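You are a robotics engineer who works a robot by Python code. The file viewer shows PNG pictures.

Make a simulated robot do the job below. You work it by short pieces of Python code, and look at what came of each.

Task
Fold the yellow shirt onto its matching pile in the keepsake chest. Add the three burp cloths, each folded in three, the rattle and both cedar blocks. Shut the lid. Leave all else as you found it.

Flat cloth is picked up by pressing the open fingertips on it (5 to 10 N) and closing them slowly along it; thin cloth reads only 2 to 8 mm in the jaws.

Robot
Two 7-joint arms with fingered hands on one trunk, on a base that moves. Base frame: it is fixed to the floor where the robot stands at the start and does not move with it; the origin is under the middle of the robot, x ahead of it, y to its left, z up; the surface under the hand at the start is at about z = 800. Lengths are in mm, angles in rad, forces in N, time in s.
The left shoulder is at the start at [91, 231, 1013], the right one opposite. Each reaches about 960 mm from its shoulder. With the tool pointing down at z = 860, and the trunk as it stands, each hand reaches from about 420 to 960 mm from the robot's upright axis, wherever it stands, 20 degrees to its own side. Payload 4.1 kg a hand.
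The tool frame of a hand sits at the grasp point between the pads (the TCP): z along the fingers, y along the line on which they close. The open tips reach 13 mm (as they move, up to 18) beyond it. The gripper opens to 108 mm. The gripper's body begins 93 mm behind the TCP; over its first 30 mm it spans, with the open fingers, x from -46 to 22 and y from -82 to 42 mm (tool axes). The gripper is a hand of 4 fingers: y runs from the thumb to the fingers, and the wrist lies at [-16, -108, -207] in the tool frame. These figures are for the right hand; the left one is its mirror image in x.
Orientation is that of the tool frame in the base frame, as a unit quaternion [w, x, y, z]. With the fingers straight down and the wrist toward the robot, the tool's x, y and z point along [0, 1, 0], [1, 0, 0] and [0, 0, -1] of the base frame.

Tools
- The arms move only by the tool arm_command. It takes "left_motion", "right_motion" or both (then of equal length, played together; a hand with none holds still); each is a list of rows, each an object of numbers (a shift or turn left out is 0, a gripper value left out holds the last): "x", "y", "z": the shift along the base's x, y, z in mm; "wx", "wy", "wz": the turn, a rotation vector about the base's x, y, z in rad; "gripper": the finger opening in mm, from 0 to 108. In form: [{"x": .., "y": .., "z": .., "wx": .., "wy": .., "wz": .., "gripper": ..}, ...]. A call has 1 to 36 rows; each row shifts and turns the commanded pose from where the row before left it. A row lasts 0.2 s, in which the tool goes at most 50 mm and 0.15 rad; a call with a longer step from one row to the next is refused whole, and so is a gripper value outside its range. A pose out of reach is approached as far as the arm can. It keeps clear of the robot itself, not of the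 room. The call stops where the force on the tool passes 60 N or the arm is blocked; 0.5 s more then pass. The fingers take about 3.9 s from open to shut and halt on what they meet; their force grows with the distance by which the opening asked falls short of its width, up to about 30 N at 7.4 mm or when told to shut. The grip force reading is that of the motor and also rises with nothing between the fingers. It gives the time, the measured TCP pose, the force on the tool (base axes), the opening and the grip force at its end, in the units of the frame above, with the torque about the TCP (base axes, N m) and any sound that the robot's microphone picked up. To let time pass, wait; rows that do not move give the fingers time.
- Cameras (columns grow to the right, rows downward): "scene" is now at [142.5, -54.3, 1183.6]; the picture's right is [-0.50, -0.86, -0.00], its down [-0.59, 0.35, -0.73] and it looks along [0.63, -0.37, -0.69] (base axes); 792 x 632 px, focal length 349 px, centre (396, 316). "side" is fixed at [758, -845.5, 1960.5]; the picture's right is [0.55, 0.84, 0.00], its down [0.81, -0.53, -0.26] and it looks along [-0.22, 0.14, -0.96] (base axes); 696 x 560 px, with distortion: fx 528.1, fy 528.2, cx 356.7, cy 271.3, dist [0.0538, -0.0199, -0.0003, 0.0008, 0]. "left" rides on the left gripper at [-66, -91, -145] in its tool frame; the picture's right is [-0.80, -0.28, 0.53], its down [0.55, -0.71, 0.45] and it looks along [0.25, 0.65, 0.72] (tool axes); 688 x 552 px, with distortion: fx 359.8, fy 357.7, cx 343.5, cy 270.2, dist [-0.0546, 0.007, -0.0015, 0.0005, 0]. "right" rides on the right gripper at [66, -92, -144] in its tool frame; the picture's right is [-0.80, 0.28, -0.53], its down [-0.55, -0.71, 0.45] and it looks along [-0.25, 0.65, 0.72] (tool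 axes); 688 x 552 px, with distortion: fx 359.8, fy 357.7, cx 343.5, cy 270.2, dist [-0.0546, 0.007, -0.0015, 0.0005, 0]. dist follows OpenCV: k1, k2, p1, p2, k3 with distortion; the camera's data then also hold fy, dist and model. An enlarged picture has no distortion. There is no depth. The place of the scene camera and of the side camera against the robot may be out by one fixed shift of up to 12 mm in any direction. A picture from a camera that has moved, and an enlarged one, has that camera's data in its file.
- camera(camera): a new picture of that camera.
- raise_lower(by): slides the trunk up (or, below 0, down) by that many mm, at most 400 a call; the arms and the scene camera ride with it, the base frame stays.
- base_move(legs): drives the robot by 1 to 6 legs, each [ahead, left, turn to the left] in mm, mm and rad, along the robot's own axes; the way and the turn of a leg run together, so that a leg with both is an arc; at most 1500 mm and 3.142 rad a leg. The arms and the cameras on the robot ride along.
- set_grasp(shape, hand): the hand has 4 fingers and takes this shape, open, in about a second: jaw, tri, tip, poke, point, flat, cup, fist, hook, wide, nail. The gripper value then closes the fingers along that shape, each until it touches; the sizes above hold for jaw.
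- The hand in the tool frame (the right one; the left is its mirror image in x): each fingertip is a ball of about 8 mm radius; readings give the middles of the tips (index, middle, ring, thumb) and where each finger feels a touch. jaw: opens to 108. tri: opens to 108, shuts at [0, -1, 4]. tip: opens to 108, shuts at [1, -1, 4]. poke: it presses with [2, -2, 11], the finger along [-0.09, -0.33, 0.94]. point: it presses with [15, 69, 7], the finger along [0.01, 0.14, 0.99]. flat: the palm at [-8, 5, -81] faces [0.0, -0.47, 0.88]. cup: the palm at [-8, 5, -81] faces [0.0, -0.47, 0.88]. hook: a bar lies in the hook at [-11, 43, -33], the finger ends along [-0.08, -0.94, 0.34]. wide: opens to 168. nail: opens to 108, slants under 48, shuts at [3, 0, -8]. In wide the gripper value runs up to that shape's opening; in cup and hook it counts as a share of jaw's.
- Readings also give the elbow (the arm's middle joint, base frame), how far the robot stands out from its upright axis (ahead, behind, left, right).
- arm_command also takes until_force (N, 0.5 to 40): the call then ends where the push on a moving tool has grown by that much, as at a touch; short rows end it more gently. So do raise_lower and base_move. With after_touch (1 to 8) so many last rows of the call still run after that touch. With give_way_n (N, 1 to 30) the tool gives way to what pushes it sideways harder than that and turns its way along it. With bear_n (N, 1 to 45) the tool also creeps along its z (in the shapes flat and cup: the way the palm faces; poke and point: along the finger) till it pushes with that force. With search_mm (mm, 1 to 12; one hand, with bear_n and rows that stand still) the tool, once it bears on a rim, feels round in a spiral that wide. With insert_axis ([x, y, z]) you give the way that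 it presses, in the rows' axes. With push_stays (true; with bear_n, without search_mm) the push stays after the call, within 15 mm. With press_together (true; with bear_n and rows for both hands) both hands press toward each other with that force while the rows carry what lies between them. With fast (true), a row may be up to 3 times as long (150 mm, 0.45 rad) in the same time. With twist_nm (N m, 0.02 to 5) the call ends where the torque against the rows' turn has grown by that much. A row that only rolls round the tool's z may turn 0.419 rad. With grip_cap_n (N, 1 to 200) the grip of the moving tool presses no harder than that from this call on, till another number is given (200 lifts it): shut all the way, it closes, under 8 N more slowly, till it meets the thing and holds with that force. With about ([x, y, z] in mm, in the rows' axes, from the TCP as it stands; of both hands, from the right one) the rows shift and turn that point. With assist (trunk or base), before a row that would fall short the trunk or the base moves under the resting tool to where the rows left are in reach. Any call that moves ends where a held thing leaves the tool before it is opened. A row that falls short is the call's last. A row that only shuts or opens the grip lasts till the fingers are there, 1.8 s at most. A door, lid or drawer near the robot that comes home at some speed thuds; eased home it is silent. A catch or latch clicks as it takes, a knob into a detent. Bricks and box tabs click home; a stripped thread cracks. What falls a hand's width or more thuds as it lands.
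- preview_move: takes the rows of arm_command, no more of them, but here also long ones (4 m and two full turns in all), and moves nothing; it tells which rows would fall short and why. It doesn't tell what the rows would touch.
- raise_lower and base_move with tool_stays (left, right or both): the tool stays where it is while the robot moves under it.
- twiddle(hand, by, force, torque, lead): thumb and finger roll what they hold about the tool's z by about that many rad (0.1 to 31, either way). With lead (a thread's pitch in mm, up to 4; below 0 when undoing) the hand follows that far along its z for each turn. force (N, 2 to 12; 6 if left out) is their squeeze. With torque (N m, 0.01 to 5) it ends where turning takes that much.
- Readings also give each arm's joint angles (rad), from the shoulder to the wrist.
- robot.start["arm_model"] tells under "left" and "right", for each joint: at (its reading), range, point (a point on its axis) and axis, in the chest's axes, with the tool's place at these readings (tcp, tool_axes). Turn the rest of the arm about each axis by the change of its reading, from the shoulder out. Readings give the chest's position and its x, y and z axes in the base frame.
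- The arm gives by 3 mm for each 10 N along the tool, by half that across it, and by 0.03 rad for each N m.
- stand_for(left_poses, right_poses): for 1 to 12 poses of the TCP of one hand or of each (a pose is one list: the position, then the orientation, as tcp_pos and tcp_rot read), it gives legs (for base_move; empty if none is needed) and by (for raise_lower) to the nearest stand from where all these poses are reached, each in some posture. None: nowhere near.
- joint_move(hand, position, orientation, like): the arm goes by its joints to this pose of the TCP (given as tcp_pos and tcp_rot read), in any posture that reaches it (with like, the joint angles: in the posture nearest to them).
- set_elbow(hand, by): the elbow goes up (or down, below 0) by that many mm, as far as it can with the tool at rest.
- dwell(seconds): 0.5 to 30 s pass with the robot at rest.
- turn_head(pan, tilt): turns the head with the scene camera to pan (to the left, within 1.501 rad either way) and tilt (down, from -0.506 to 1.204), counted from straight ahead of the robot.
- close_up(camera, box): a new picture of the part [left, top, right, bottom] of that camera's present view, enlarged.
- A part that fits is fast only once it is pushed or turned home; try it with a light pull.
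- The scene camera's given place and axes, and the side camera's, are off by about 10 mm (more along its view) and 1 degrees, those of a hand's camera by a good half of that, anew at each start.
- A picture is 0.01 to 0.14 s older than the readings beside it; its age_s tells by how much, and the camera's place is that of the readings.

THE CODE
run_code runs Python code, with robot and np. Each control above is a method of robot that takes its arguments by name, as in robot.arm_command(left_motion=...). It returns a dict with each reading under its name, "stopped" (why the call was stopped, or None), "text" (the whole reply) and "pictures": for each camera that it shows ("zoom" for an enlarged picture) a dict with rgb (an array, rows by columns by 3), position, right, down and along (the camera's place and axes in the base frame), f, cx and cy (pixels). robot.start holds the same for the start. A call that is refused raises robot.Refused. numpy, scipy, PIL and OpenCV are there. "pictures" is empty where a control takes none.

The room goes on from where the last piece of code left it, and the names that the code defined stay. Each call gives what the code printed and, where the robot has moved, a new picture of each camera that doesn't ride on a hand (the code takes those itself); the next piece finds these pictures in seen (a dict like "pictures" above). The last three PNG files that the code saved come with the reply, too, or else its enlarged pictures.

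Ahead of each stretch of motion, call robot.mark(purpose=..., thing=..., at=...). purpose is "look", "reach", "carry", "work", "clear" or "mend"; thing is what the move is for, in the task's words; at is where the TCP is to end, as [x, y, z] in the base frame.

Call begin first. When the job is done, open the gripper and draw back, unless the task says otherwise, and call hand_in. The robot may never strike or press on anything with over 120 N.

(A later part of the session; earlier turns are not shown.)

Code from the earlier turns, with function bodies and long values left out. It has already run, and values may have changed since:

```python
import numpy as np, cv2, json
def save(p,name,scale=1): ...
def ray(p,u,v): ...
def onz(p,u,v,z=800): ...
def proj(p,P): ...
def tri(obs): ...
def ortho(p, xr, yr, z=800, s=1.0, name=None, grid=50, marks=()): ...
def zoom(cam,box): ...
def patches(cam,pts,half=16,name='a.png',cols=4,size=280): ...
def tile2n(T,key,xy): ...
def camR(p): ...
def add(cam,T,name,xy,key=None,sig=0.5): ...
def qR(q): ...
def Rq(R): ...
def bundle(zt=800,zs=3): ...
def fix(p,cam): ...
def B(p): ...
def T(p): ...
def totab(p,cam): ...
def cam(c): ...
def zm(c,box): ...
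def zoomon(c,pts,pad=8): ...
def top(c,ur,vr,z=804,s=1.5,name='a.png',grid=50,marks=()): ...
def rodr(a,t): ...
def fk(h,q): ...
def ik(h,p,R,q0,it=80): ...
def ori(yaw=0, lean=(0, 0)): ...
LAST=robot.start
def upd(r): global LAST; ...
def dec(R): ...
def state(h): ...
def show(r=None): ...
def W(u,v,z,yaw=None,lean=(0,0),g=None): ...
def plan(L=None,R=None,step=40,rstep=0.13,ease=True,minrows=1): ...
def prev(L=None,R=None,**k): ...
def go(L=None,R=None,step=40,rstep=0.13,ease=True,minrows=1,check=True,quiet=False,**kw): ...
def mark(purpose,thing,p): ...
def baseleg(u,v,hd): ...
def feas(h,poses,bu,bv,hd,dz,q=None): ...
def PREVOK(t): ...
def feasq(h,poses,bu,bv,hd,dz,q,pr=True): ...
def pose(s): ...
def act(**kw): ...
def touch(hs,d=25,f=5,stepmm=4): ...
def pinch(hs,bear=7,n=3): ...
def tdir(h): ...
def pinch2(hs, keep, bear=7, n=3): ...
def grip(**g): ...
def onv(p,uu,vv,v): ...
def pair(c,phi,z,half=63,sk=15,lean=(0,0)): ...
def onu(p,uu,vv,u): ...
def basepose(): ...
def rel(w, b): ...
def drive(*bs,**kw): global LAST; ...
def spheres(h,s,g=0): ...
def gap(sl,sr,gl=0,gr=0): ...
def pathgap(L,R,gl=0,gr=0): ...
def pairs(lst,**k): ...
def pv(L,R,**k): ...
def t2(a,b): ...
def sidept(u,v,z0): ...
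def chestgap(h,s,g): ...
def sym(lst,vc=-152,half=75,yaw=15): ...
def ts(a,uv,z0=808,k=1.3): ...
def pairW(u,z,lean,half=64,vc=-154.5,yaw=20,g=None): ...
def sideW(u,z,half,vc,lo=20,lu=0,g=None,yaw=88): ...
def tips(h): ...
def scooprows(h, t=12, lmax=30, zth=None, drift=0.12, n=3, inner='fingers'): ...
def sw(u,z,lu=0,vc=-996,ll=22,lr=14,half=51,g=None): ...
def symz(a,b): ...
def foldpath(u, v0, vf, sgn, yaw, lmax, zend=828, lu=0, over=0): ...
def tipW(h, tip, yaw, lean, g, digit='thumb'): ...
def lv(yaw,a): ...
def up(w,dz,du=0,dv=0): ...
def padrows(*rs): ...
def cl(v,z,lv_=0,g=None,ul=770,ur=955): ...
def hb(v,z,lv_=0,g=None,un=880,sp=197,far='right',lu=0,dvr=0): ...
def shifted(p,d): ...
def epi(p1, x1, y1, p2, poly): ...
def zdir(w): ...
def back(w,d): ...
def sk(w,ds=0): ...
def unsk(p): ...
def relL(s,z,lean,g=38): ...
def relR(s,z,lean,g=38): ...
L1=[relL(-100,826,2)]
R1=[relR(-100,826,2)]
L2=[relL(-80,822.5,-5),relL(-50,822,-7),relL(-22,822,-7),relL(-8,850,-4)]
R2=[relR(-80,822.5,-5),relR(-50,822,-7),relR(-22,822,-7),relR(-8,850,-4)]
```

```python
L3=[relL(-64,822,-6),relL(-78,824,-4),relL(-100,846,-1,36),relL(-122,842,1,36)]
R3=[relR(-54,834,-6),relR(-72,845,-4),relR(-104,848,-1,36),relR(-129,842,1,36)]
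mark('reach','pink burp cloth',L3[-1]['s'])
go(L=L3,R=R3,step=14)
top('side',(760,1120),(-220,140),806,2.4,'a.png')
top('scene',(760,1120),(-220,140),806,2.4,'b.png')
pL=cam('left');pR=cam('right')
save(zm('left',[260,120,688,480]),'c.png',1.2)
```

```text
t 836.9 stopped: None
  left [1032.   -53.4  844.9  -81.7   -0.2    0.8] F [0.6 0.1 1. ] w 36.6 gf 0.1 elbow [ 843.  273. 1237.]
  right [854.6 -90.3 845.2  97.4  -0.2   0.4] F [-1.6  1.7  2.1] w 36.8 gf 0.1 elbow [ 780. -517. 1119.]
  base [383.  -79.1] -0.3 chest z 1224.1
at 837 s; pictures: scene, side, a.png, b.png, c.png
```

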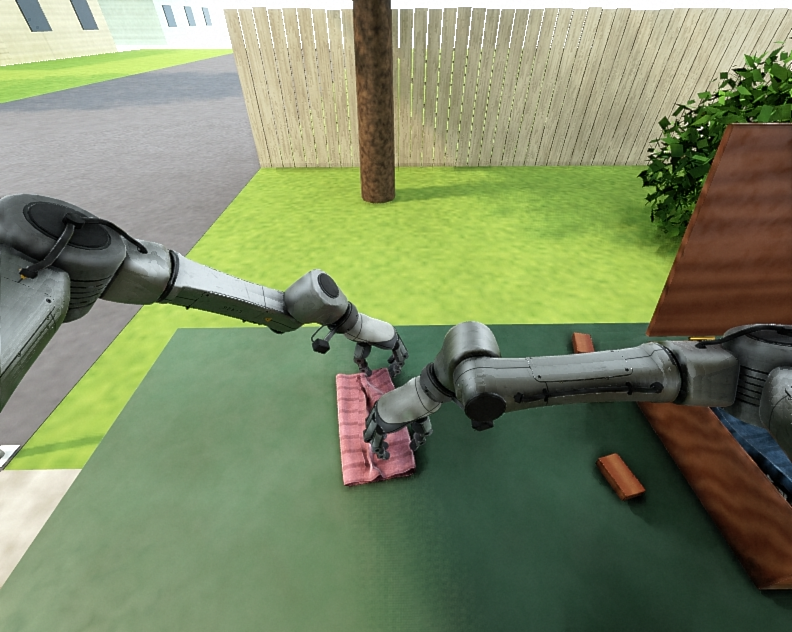

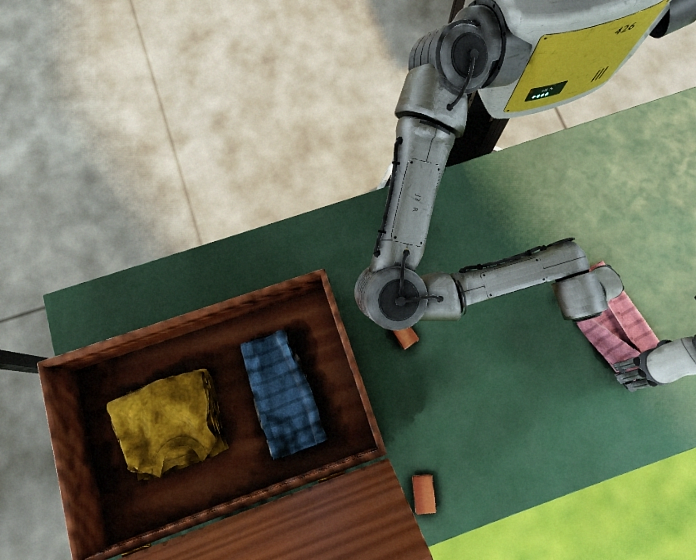

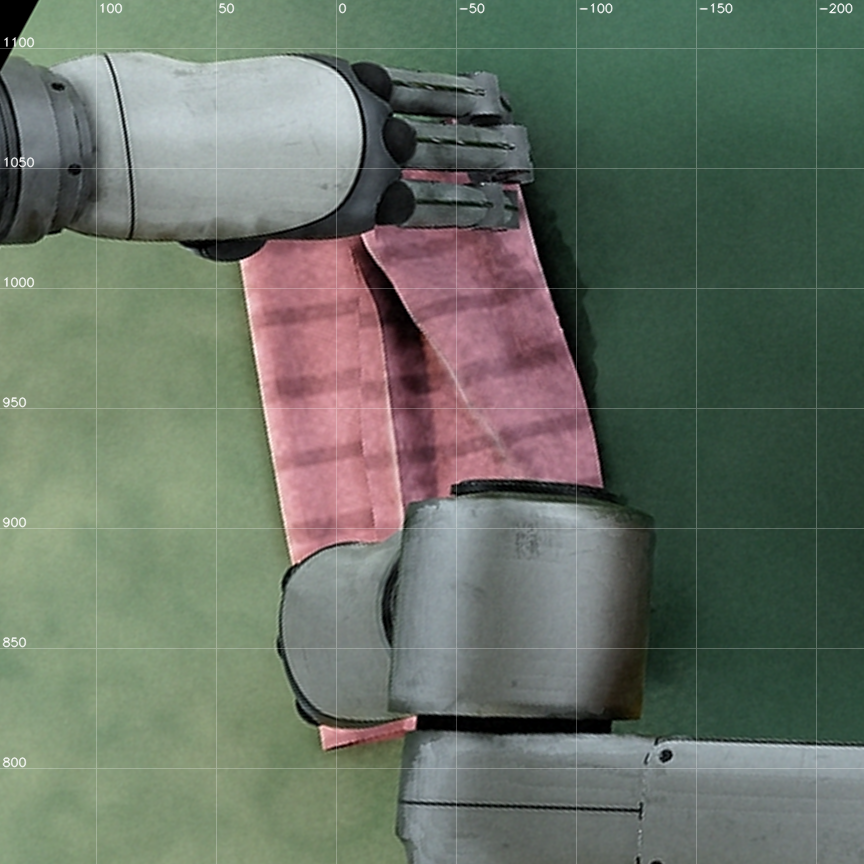

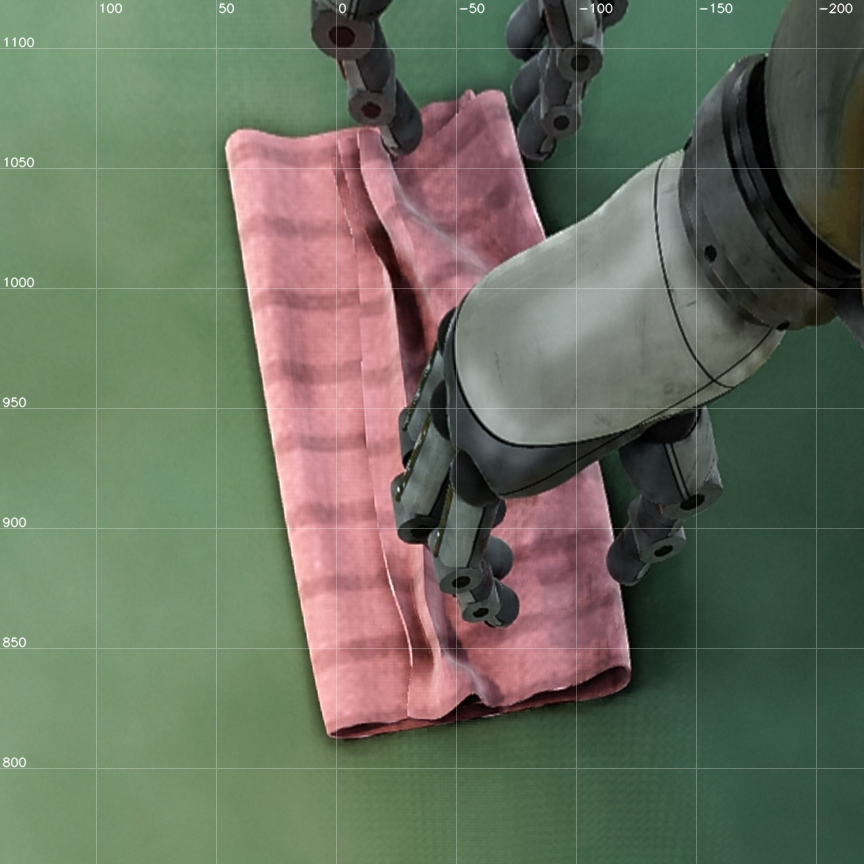

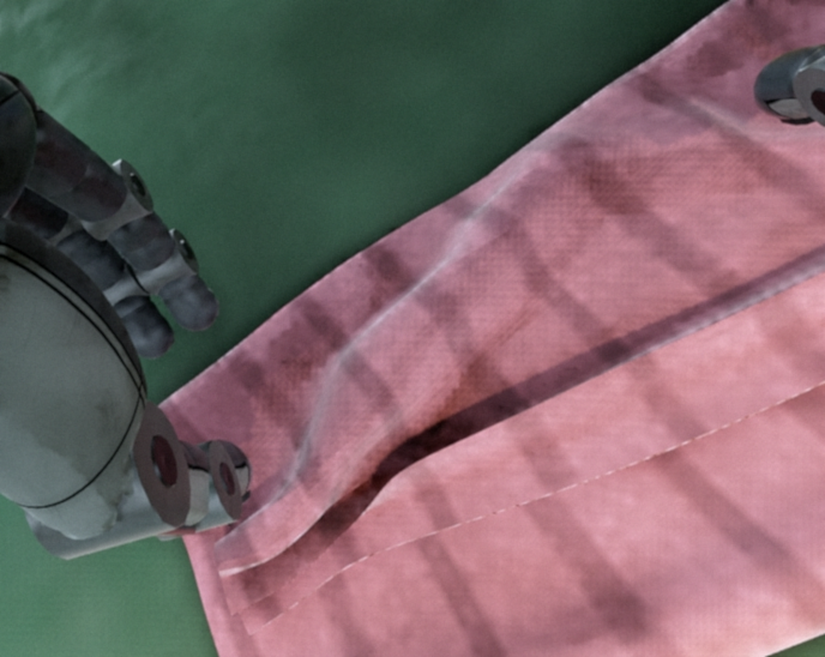

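```python
wl=sk(tipW('left',(216,-131,826),-91,(0,-1.6),36,'fingers'))
wr=sk(tipW('right',(30,-142.5,826),88,(0,-1.6),36,'thumb'))
mark('reach','pink burp cloth',wl['s']-[0,0,14,0,0,0])
go(L=[up(wl,8,0,1),wl],R=[up(wr,8,0,1),wr],step=14)
print(tips('left'),tips('right'))
top('scene',(760,1120),(-220,140),806,2.4,'a.png')
save(zm('left',[250,220,470,440]),'b.png',1.1);save(zm('right',[230,220,450,440]),'c.png',1.1)
```

```text
t 838.6 stopped: None
  left [1037.4  -62.   830.9  -81.7    0.5   -1.7] F [-0.1 -0.8  0.5] w 36.6 gf 0.1 elbow [ 849.  250. 1234.]
  right [ 856.2 -102.1  830.2   97.1   -0.    -1.2] F [-2.9  0.4  0.7] w 36.8 gf 0.0 elbow [ 769. -528. 1112.]
  base [383.  -79.1] -0.3 chest z 1224.1
[[1032.9  -89.1  826.8]
 [1051.4  -86.   825.9]
 [1067.9  -84.   830. ]
 [1036.1  -36.2  829.2]] [[ 844.2  -78.4  826.5]
 [ 862.7  -74.4  826.8]
 [ 880.9  -72.2  831.1]
 [ 861.6 -127.7  827. ]]
at 839 s; pictures: scene, side, a.png, b.png, c.png
```

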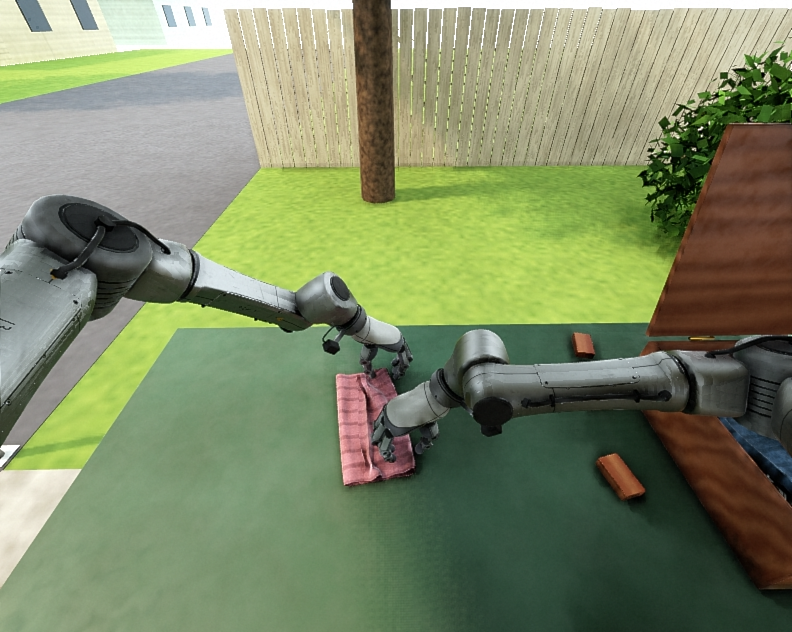

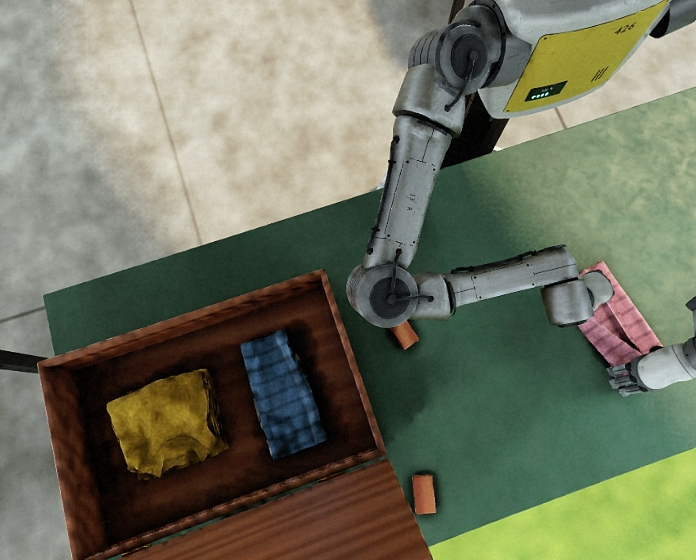

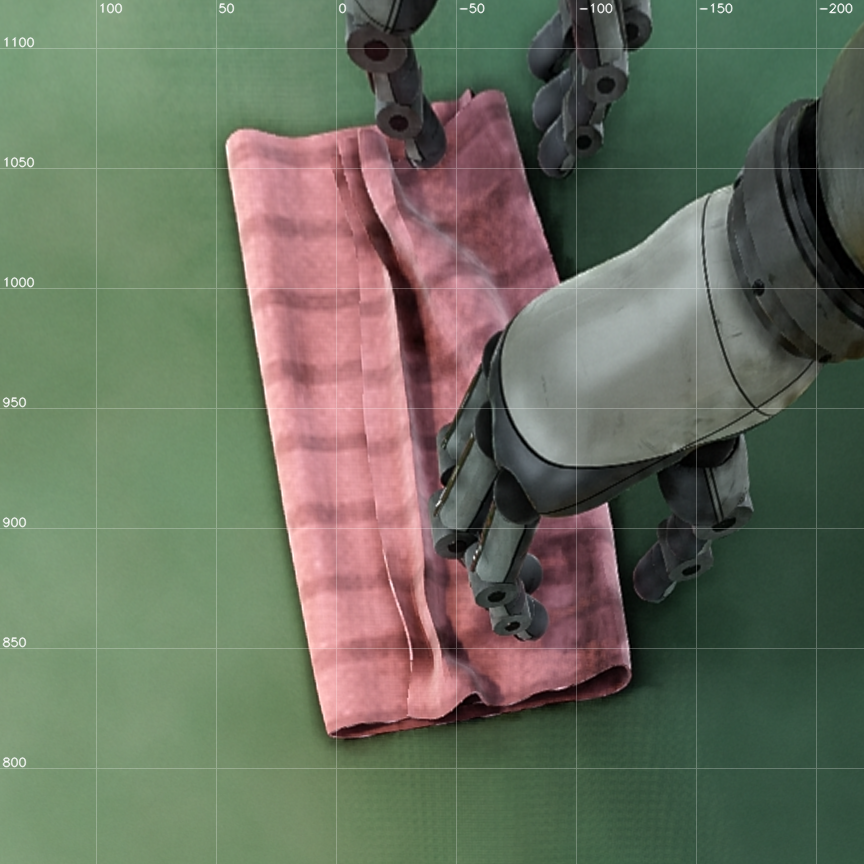

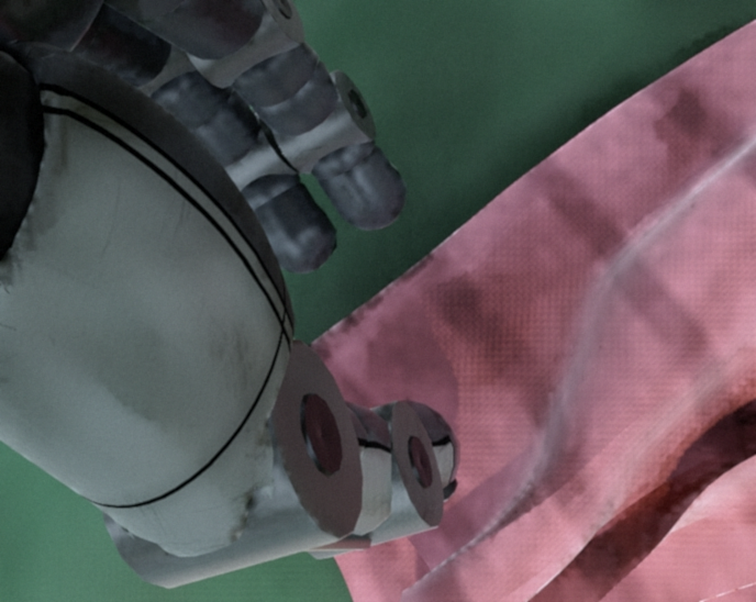

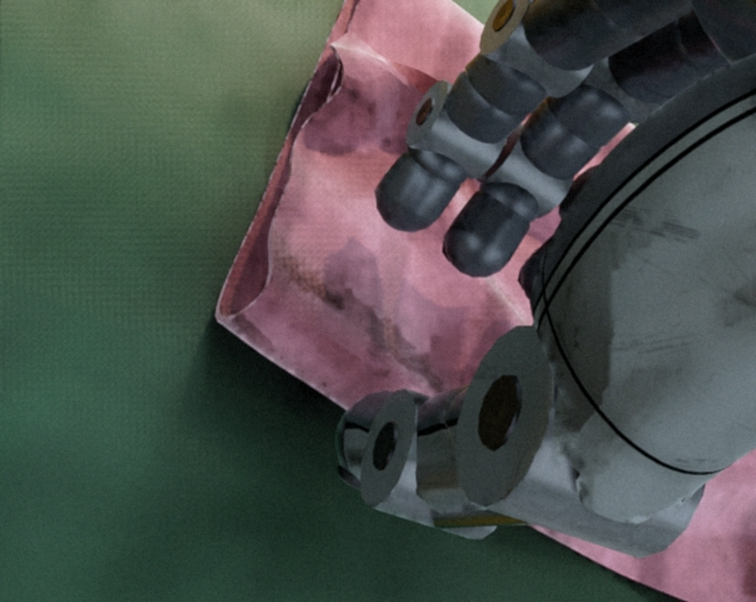

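```python
touch(['left','right'],d=20)
print(tips('left'),tips('right'))
pinch2(['left','right'],{'left':-0.75,'right':0.75},bear=9)
print(tips('left'),tips('right'))
top('scene',(760,1120),(-220,140),806,2.4,'a.png')
save(zm('left',[250,220,470,440]),'b.png',1.1);save(zm('right',[230,220,450,440]),'c.png',1.1)
```

```text
t 840.3 stopped: stopped in row 5 (left hand): the force on the tool changed by as much as was asked; the commanded pose now lies on the row's line, as far along as the tool got
  left [1037.2  -62.2  814.6  -81.7    0.5   -1.8] F [-0.5 -2.3  1.4] w 36.6 gf 0.1 elbow [ 850.  247. 1220.]
  right [ 855.9 -101.5  814.5   97.1    0.    -1.3] F [-1.1  0.4  1.5] w 36.6 gf 0.2 elbow [ 766. -526. 1102.]
  base [383.  -79.2] -0.3 chest z 1224.0
[[1032.7  -88.1  809. ]
 [1051.2  -86.2  809.5]
 [1067.7  -84.3  813.7]
 [1035.9  -36.5  812.9]] [[ 843.9  -77.9  810.8]
 [ 862.7  -74.9  810.8]
 [ 880.6  -71.7  815.5]
 [ 861.2 -127.2  811.2]]
t 843.0 stopped: None
  left [1035.9  -49.5  814.7  -81.7    0.2   -1.7] F [ 0.3 -2.3  8.3] w 0.0 gf 20.0 elbow [ 847.  257. 1220.]
  right [854.4 -88.3 814.7  97.1  -0.1  -1.3] F [-2.6  0.9  8.8] w 0.0 gf 19.4 elbow [ 771. -515. 1096.]
  base [383.  -79.2] -0.3 chest z 1224.1
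  ! left_touch: [-, [12.5, 3.1, 14.0], -, -]
left [[-11.0, 2.5, 4.0], [8.8, 3.4, 4.9], [26.6, -0.6, -0.5], [-0.8, -10.8, 3.0]] [None, [12.5, 3.1, 14.0], None, None]
right [[9.3, 4.9, 5.2], [-10.1, 4.9, 3.9], [-28.0, 0.8, 1.2], [-0.2, -11.4, 4.2]] None
[[1025.3  -53.4  810.6]
 [1045.   -51.4  809.7]
 [1062.1  -45.1  815.2]
 [1033.5  -38.8  812. ]] [[844.5 -84.5 809.6]
 [863.8 -82.1 811. ]
 [882.1 -84.  813.6]
 [856.  -99.5 810.2]]
at 844 s; pictures: scene, side, a.png, b.png, c.png
```

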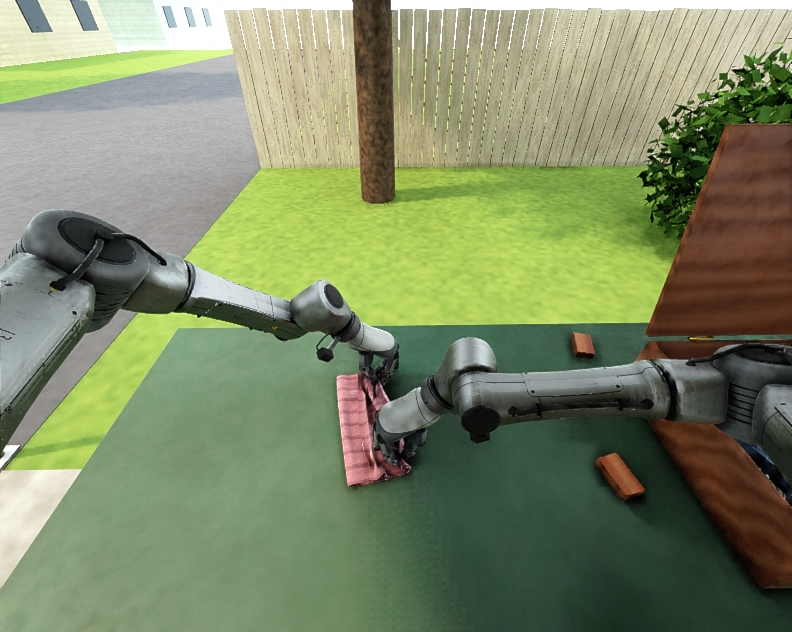

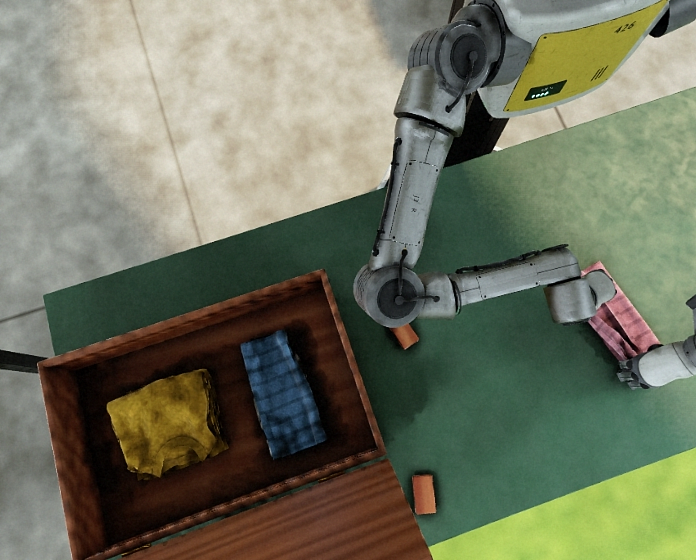

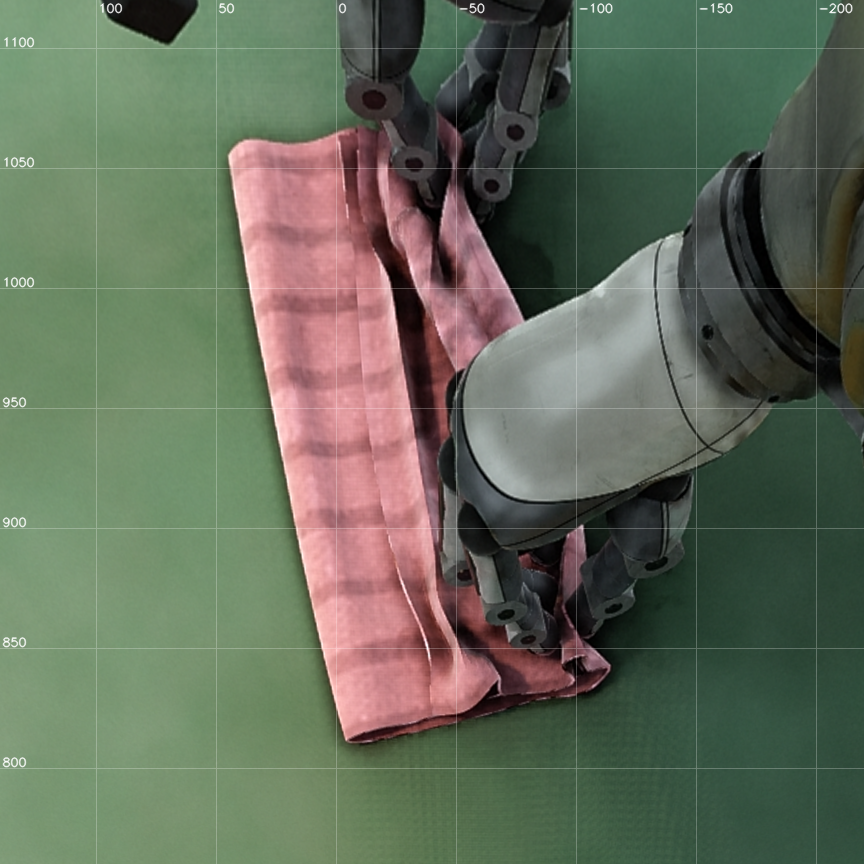

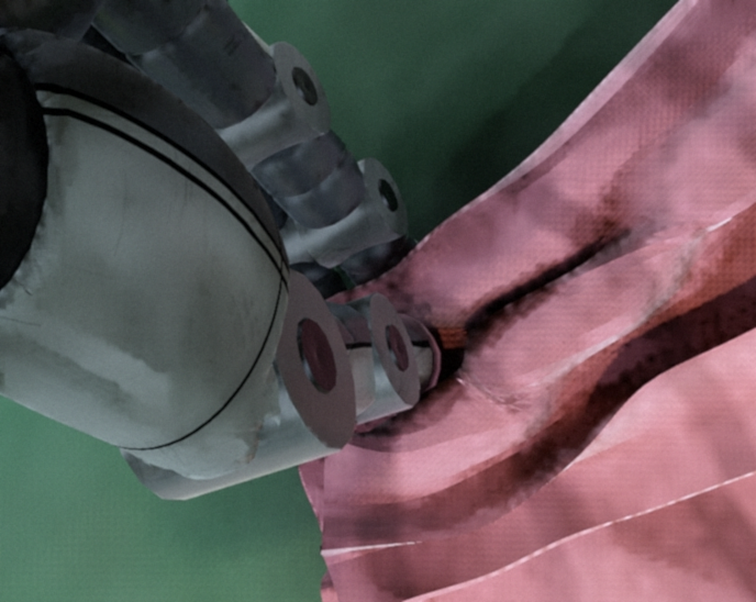

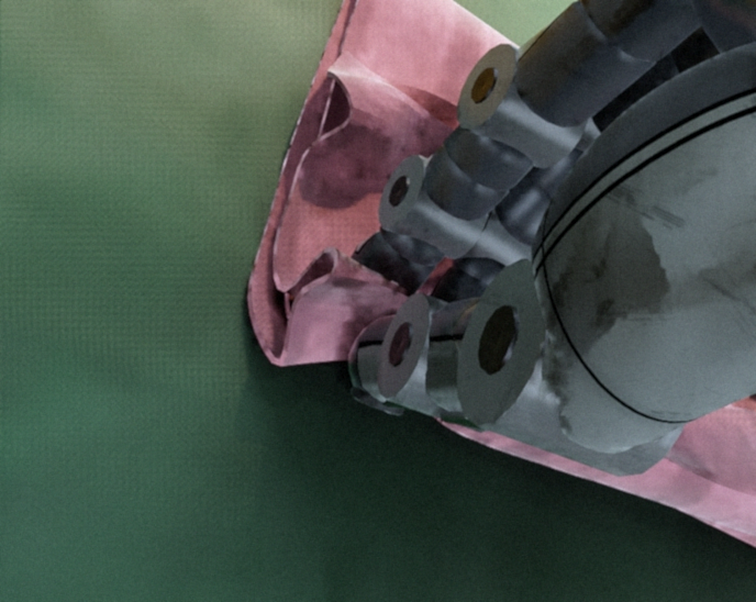

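```python
mark('carry','pink burp cloth',[944,-835,865])
go(L=[W(1034,-47,835,-82,(0,-1)),W(1034,-38,875,-83,(0,0)),W(1040,-38,930,-85,(0,0))],R=[W(855,-84,835,97,(0,-1)),W(857,-68,875,96,(0,0)),W(861,-58,930,94,(0,0))],step=16)
save(zoomon('scene',[(800,40,800),(1080,-130,950),(800,-130,800),(1080,40,950)]),'a.png',1.2)
save(cam('left'),'b.png',1.3);save(cam('right'),'c.png',1.3)
```

```text
t 847.0 stopped: None
  left [1039.7  -37.4  926.5  -84.7    0.3    0.1] F [ 1.5 -1.3 -0.3] w 0.0 gf 20.4 elbow [ 836.  282. 1299.]
  right [861.  -57.9 926.4  94.3   0.1   0. ] F [-3.3 -0.3 -1.4] w 0.0 gf 19.5 elbow [ 802. -499. 1154.]
  base [383.  -79.1] -0.3 chest z 1224.1
at 847 s; pictures: scene, side, a.png, b.png, c.png
```

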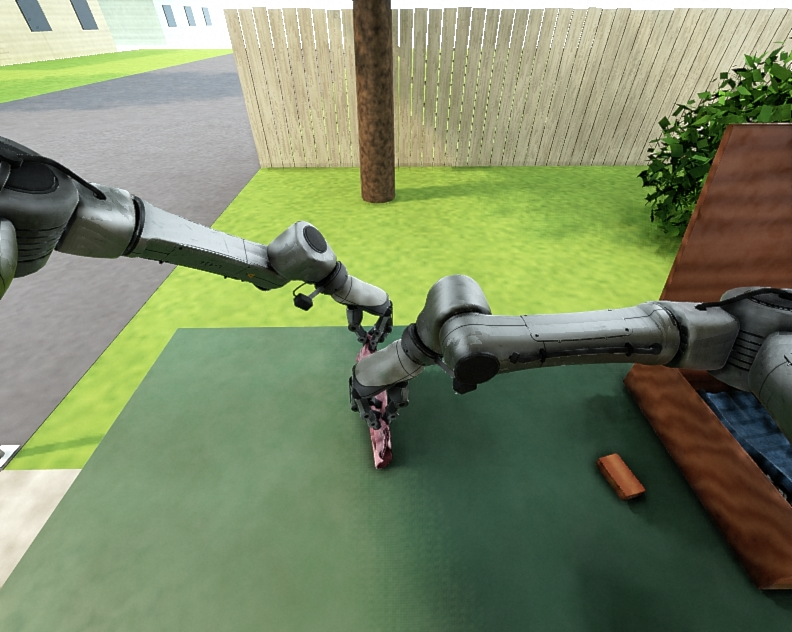

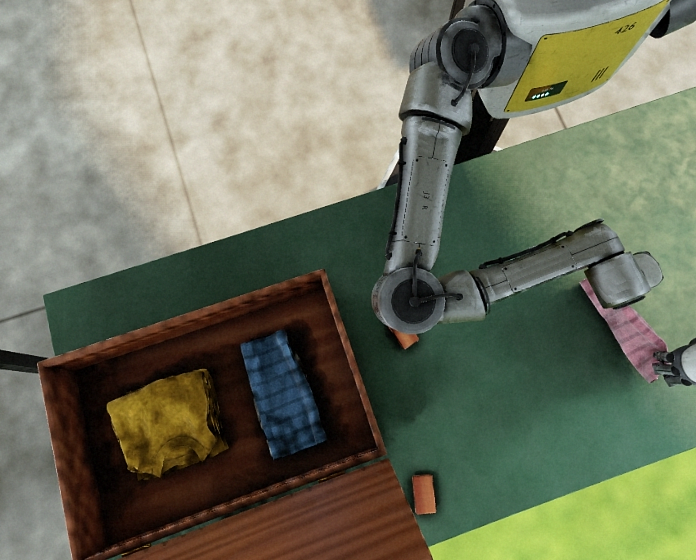

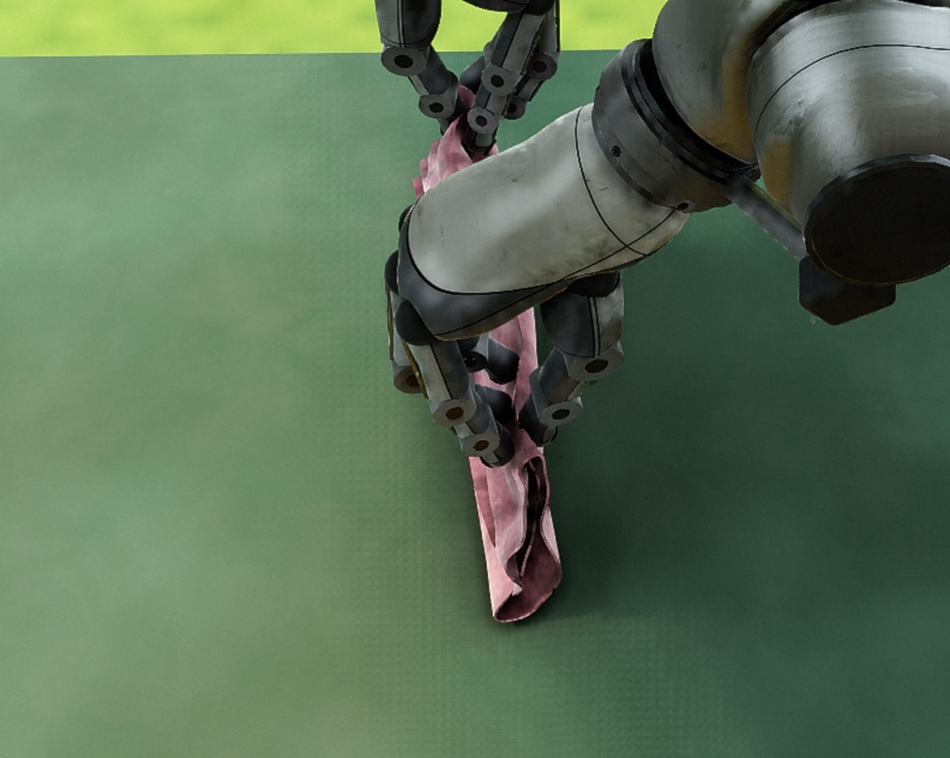

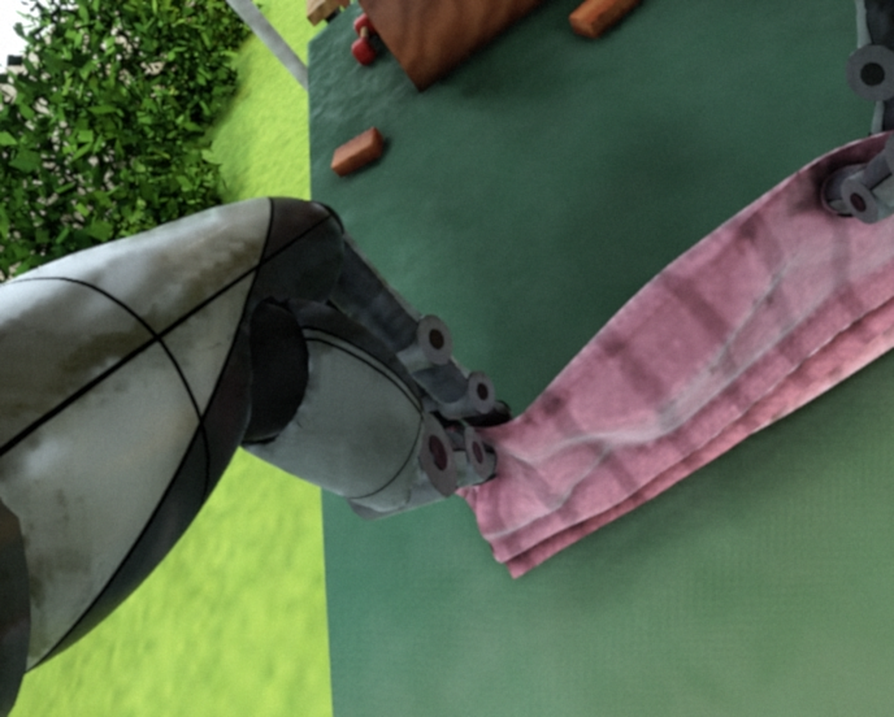

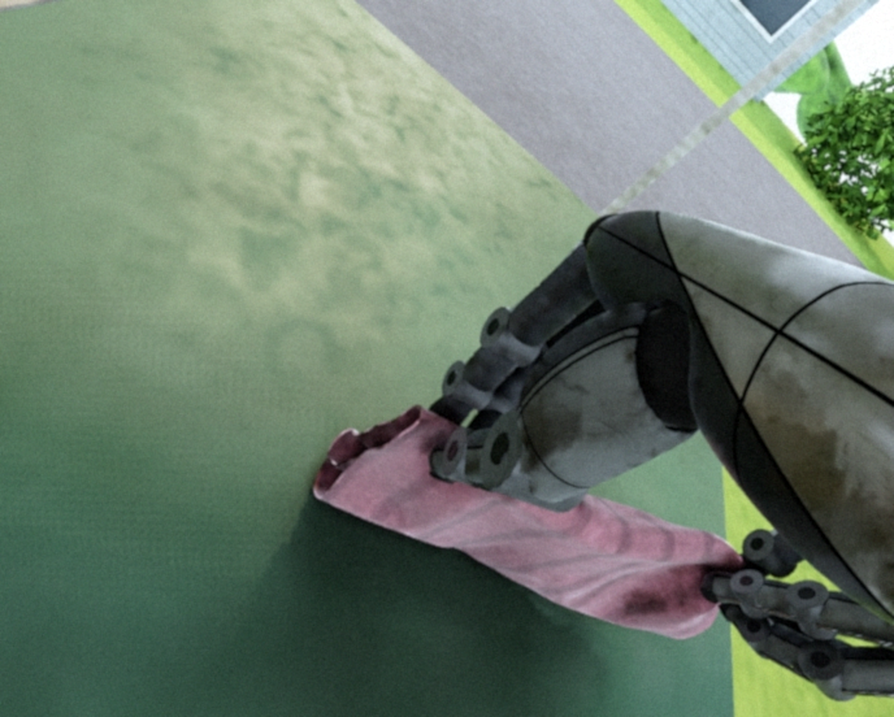

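```python
save(zoomon('scene',[(815,-10,800),(850,-110,930),(815,-110,800),(850,-10,930)]),'a.png',1.2)
save(zm('right',[230,290,370,410]),'b.png',1.2)
save(zm('left',[330,90,688,460]),'c.png',1.3)
RAT3=zm('left',[230,0,350,100])
```

```text
at 847 s; pictures: a.png, b.png, c.png
```

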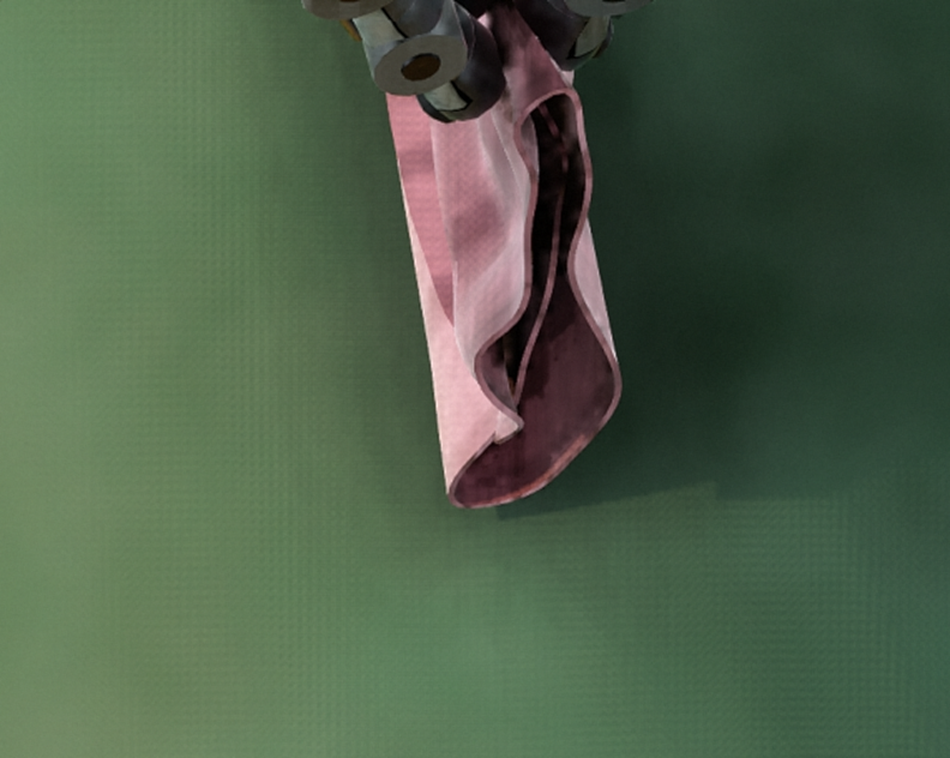

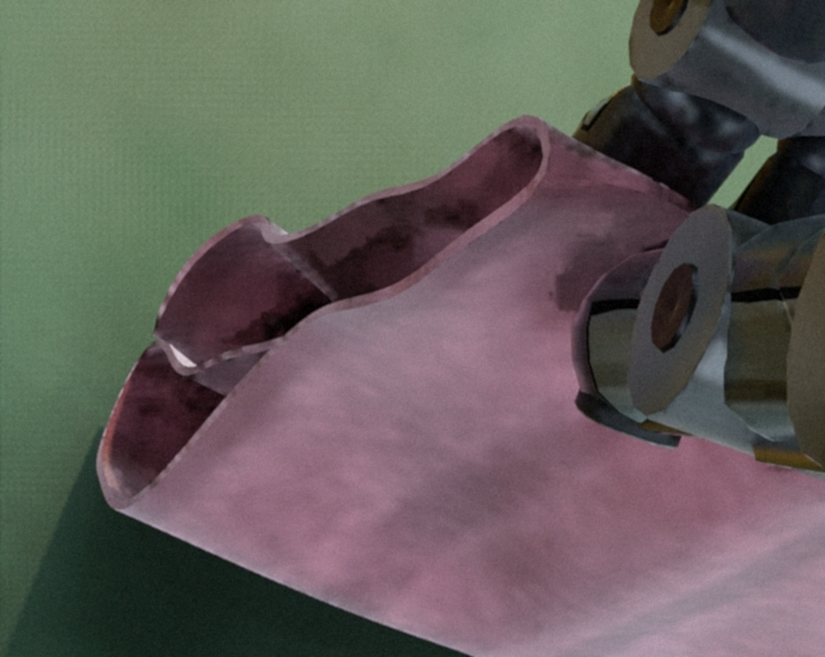

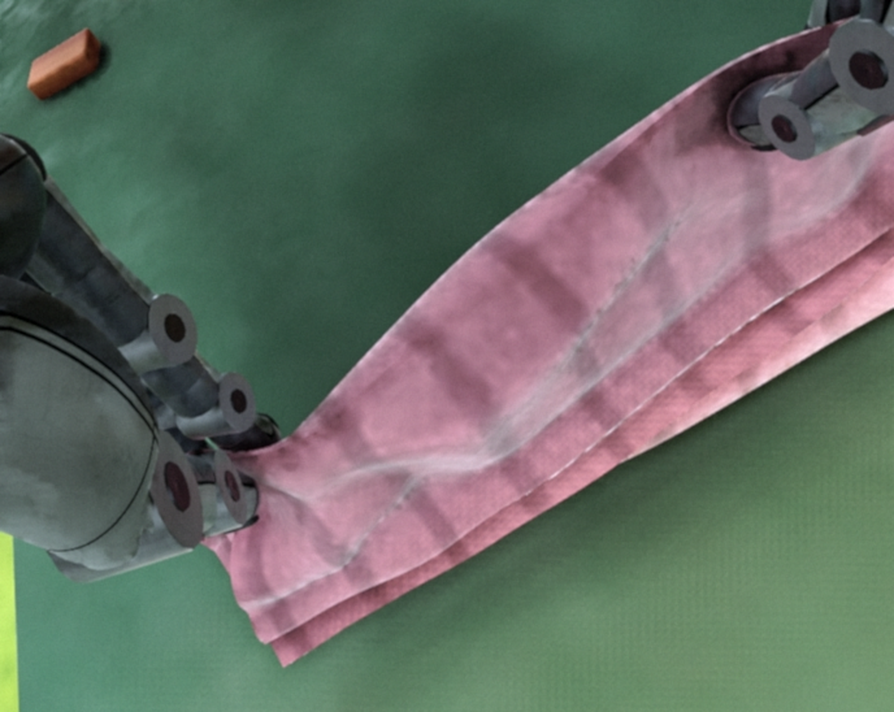

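```python
Lc=[W(1055,-42,990,-87,(0,0)),W(1088,-47,1085,-89,(0,0))];Rc=[W(876,-52,990,92,(0,0)),W(909,-42,1085,90,(0,0))]
print(pv(Lc,Rc,step=25))
lay=[(-705,985),(-735,972),(-775,945),(-805,905),(-820,872)]
for bv in (-745,):
    print(feasq('left',[W(947,v,z,-89) for v,z in lay],243,bv,0,239,np.array(LAST['left_joint angles']),True))
    print(feasq('right',[W(768,v,z,90) for v,z in lay],243,bv,0,239,np.array(LAST['right_joint angles']),True))
go(L=Lc,R=Rc,step=25)
pL=cam('left');pR=cam('right');pS=cam('scene');pD=cam('side')
save(zoomon('scene',[(870,20,930),(900,-110,1090),(1120,-110,930),(1120,20,1090)]),'a.png',1.2)
save(pL,'b.png',1.3);save(pR,'c.png',1.3)
RAT4=zm('left',[230,0,400,140])
```

```text
(8, 'every row is in reach')
    [ 947. -705.  985.  -89.    0.    0.] 0.95 [ 1.45  0.66 -1.55  0.99 -0.78  1.01  1.92] elbow [ 698. -396. 1233.]
    [ 947. -735.  972.  -89.    0.    0.] 0.9 [ 1.41  0.58 -1.47  0.93 -0.88  1.02  1.96] elbow [ 703. -418. 1212.]
    [ 947. -775.  945.  -89.    0.    0.] 0.81 [ 1.38  0.48 -1.44  0.85 -0.93  1.01  1.98] elbow [ 707. -454. 1189.]
    [ 947. -805.  905.  -89.    0.    0.] 0.7 [ 1.33  0.37 -1.4   0.73 -0.98  0.99  1.94] elbow [ 705. -489. 1159.]
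    [ 947. -820.  872.  -89.    0.    0.] 0.59 [ 1.29  0.29 -1.38  0.63 -1.01  0.99  1.9 ] elbow [ 700. -513. 1136.]
[0.95, 0.9, 0.81, 0.7, 0.59]
    [ 768. -705.  985.   90.    0.    0.] 0.46 [ 1.23  0.73 -1.17  2.05  1.45 -0.99 -0.05] elbow [  673. -1139.  1179.]
    [ 768. -735.  972.   90.    0.    0.] 0.43 [ 1.17  0.79 -1.14  2.08  1.46 -1.   -0.11] elbow [  658. -1163.  1167.]
    [ 768. -775.  945.   90.    0.    0.] 0.42 [ 1.08  0.86 -1.11  2.1   1.46 -0.99 -0.2 ] elbow [  635. -1193.  1149.]
    [ 768. -805.  905.   90.    0.    0.] 0.43 [ 0.97  0.88 -1.1   2.08  1.44 -0.97 -0.3 ] elbow [  613. -1211.  1125.]
    [ 768. -820.  872.   90.    0.    0.] 0.47 [ 0.9   0.88 -1.09  2.05  1.41 -0.96 -0.36] elbow [  599. -1217.  1103.]
[0.46, 0.43, 0.42, 0.43, 0.47]
t 850.2 stopped: None
  left [1087.9  -46.2 1084.4  -89.1   -0.     0.3] F [ 1.  -0.7  0.5] w 0.0 gf 20.6 elbow [ 829.  254. 1371.]
  right [ 909.   -42.  1084.7   89.8    0.3   -0.2] F [-2.8  0.5  0.1] w 0.0 gf 20.0 elbow [ 822. -479. 1256.]
  base [383.  -79.2] -0.3 chest z 1226.8
at 851 s; pictures: scene, side, a.png, b.png, c.png
```

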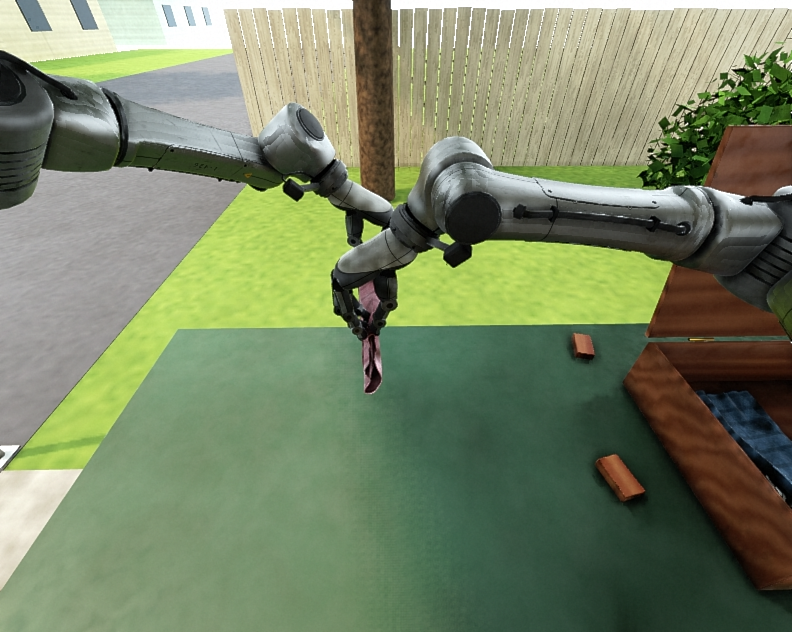

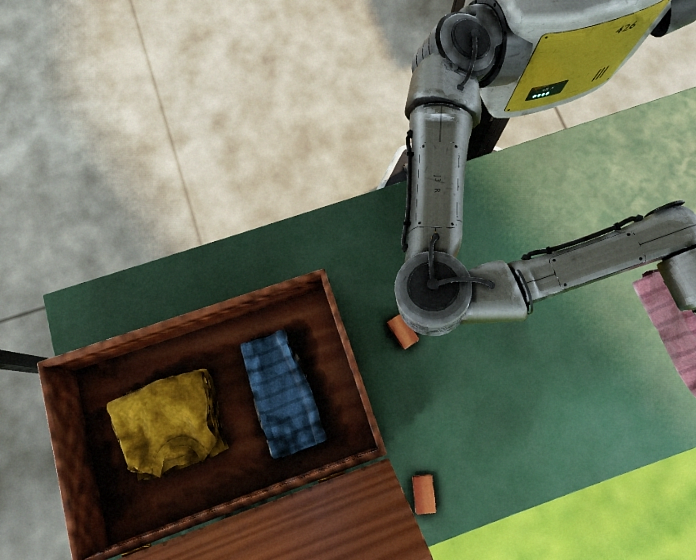

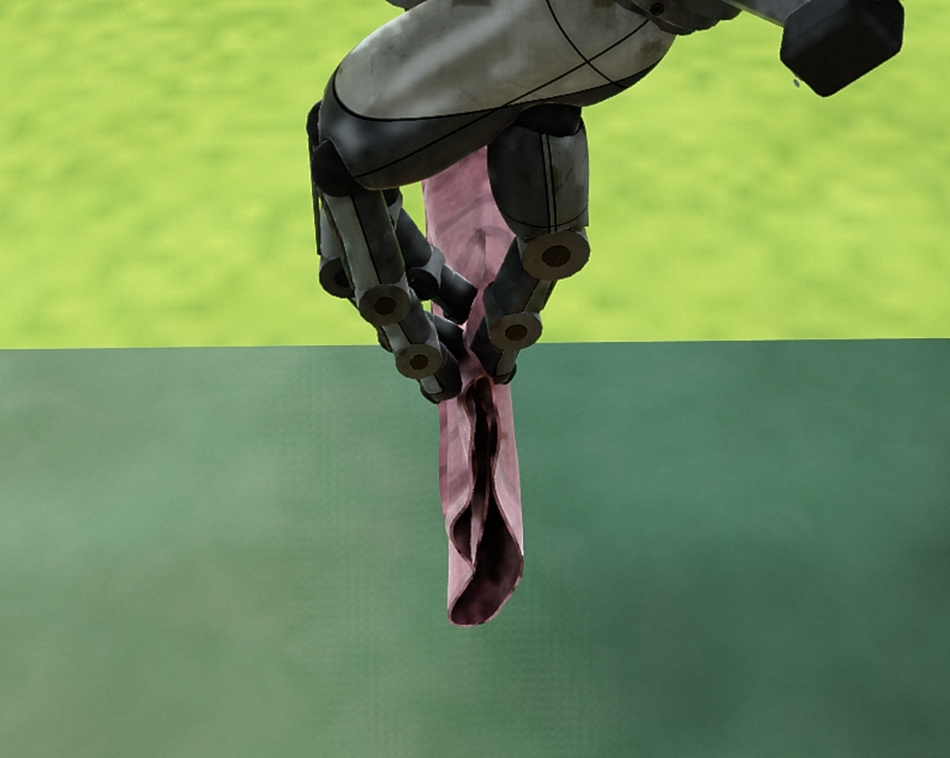

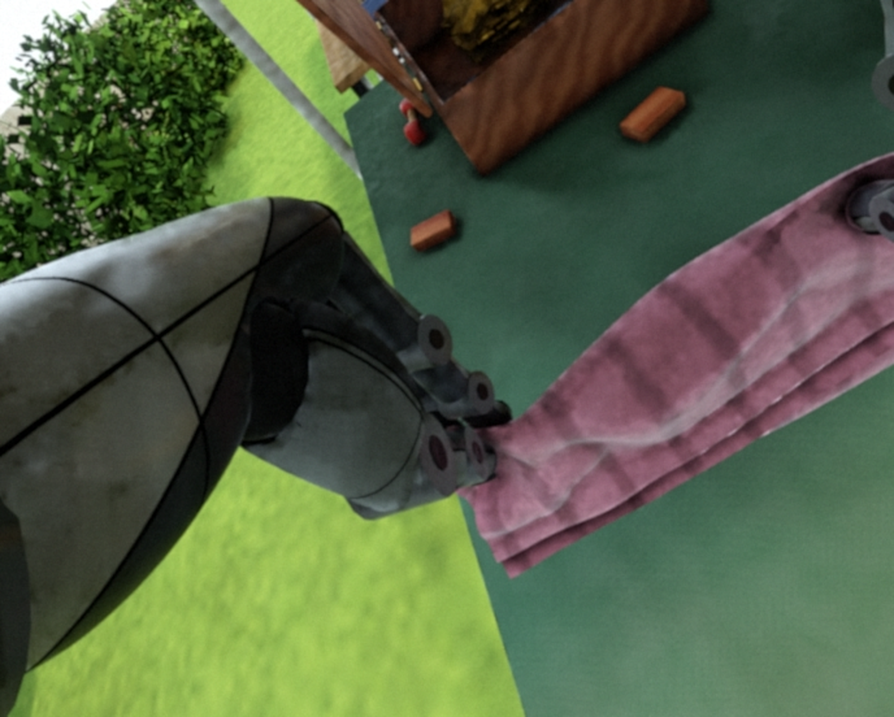

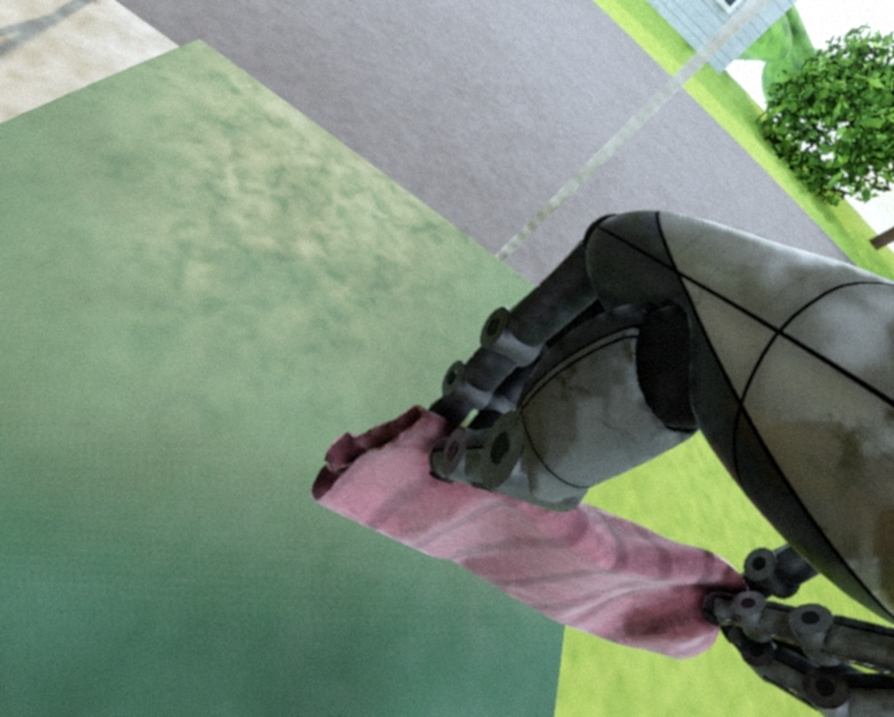

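```python
print(onu(pS,369,393,880),onu(pS,372,336,880))
print(onv(pL,512/1.3,577/1.3,-38),onv(pL,700/1.3,468/1.3,-36),onv(pL,893/1.3,365/1.3,-36))
print(onv(pR,316/1.3,497/1.3,-60))
RAT4f=pL
drive((285,-450,0),(243,-745,0))
top('side',(700,1040),(-920,-600),850,2.6,'a.png')
save(cam('left'),'b.png',1.3);save(cam('right'),'c.png',1.3)
```

```text
[880.         -45.03912465 979.56166982] [ 880.          -55.15250902 1102.48301642]
[1148.6775284   -38.          920.88387978] [1013.26107701  -36.          962.10845937] [914.97190271 -36.         966.29030229]
[ 883.87156535  -60.         1003.30908538]
t 855.4 stopped: None
  left [ 950.6 -706.7 1084.4  -88.7   -0.     0.3] F [-0.5 -0.6  0.9] w 0.0 gf 19.7 elbow [ 689. -409. 1371.]
  right [ 771.8 -704.5 1084.3   90.3    0.3    0. ] F [-0.8  0.1  0. ] w 0.0 gf 20.0 elbow [  688. -1142.  1256.]
  base [ 245.9 -746. ] 0.3 chest z 1226.8
at 857 s; pictures: scene, side, a.png, b.png, c.png
```

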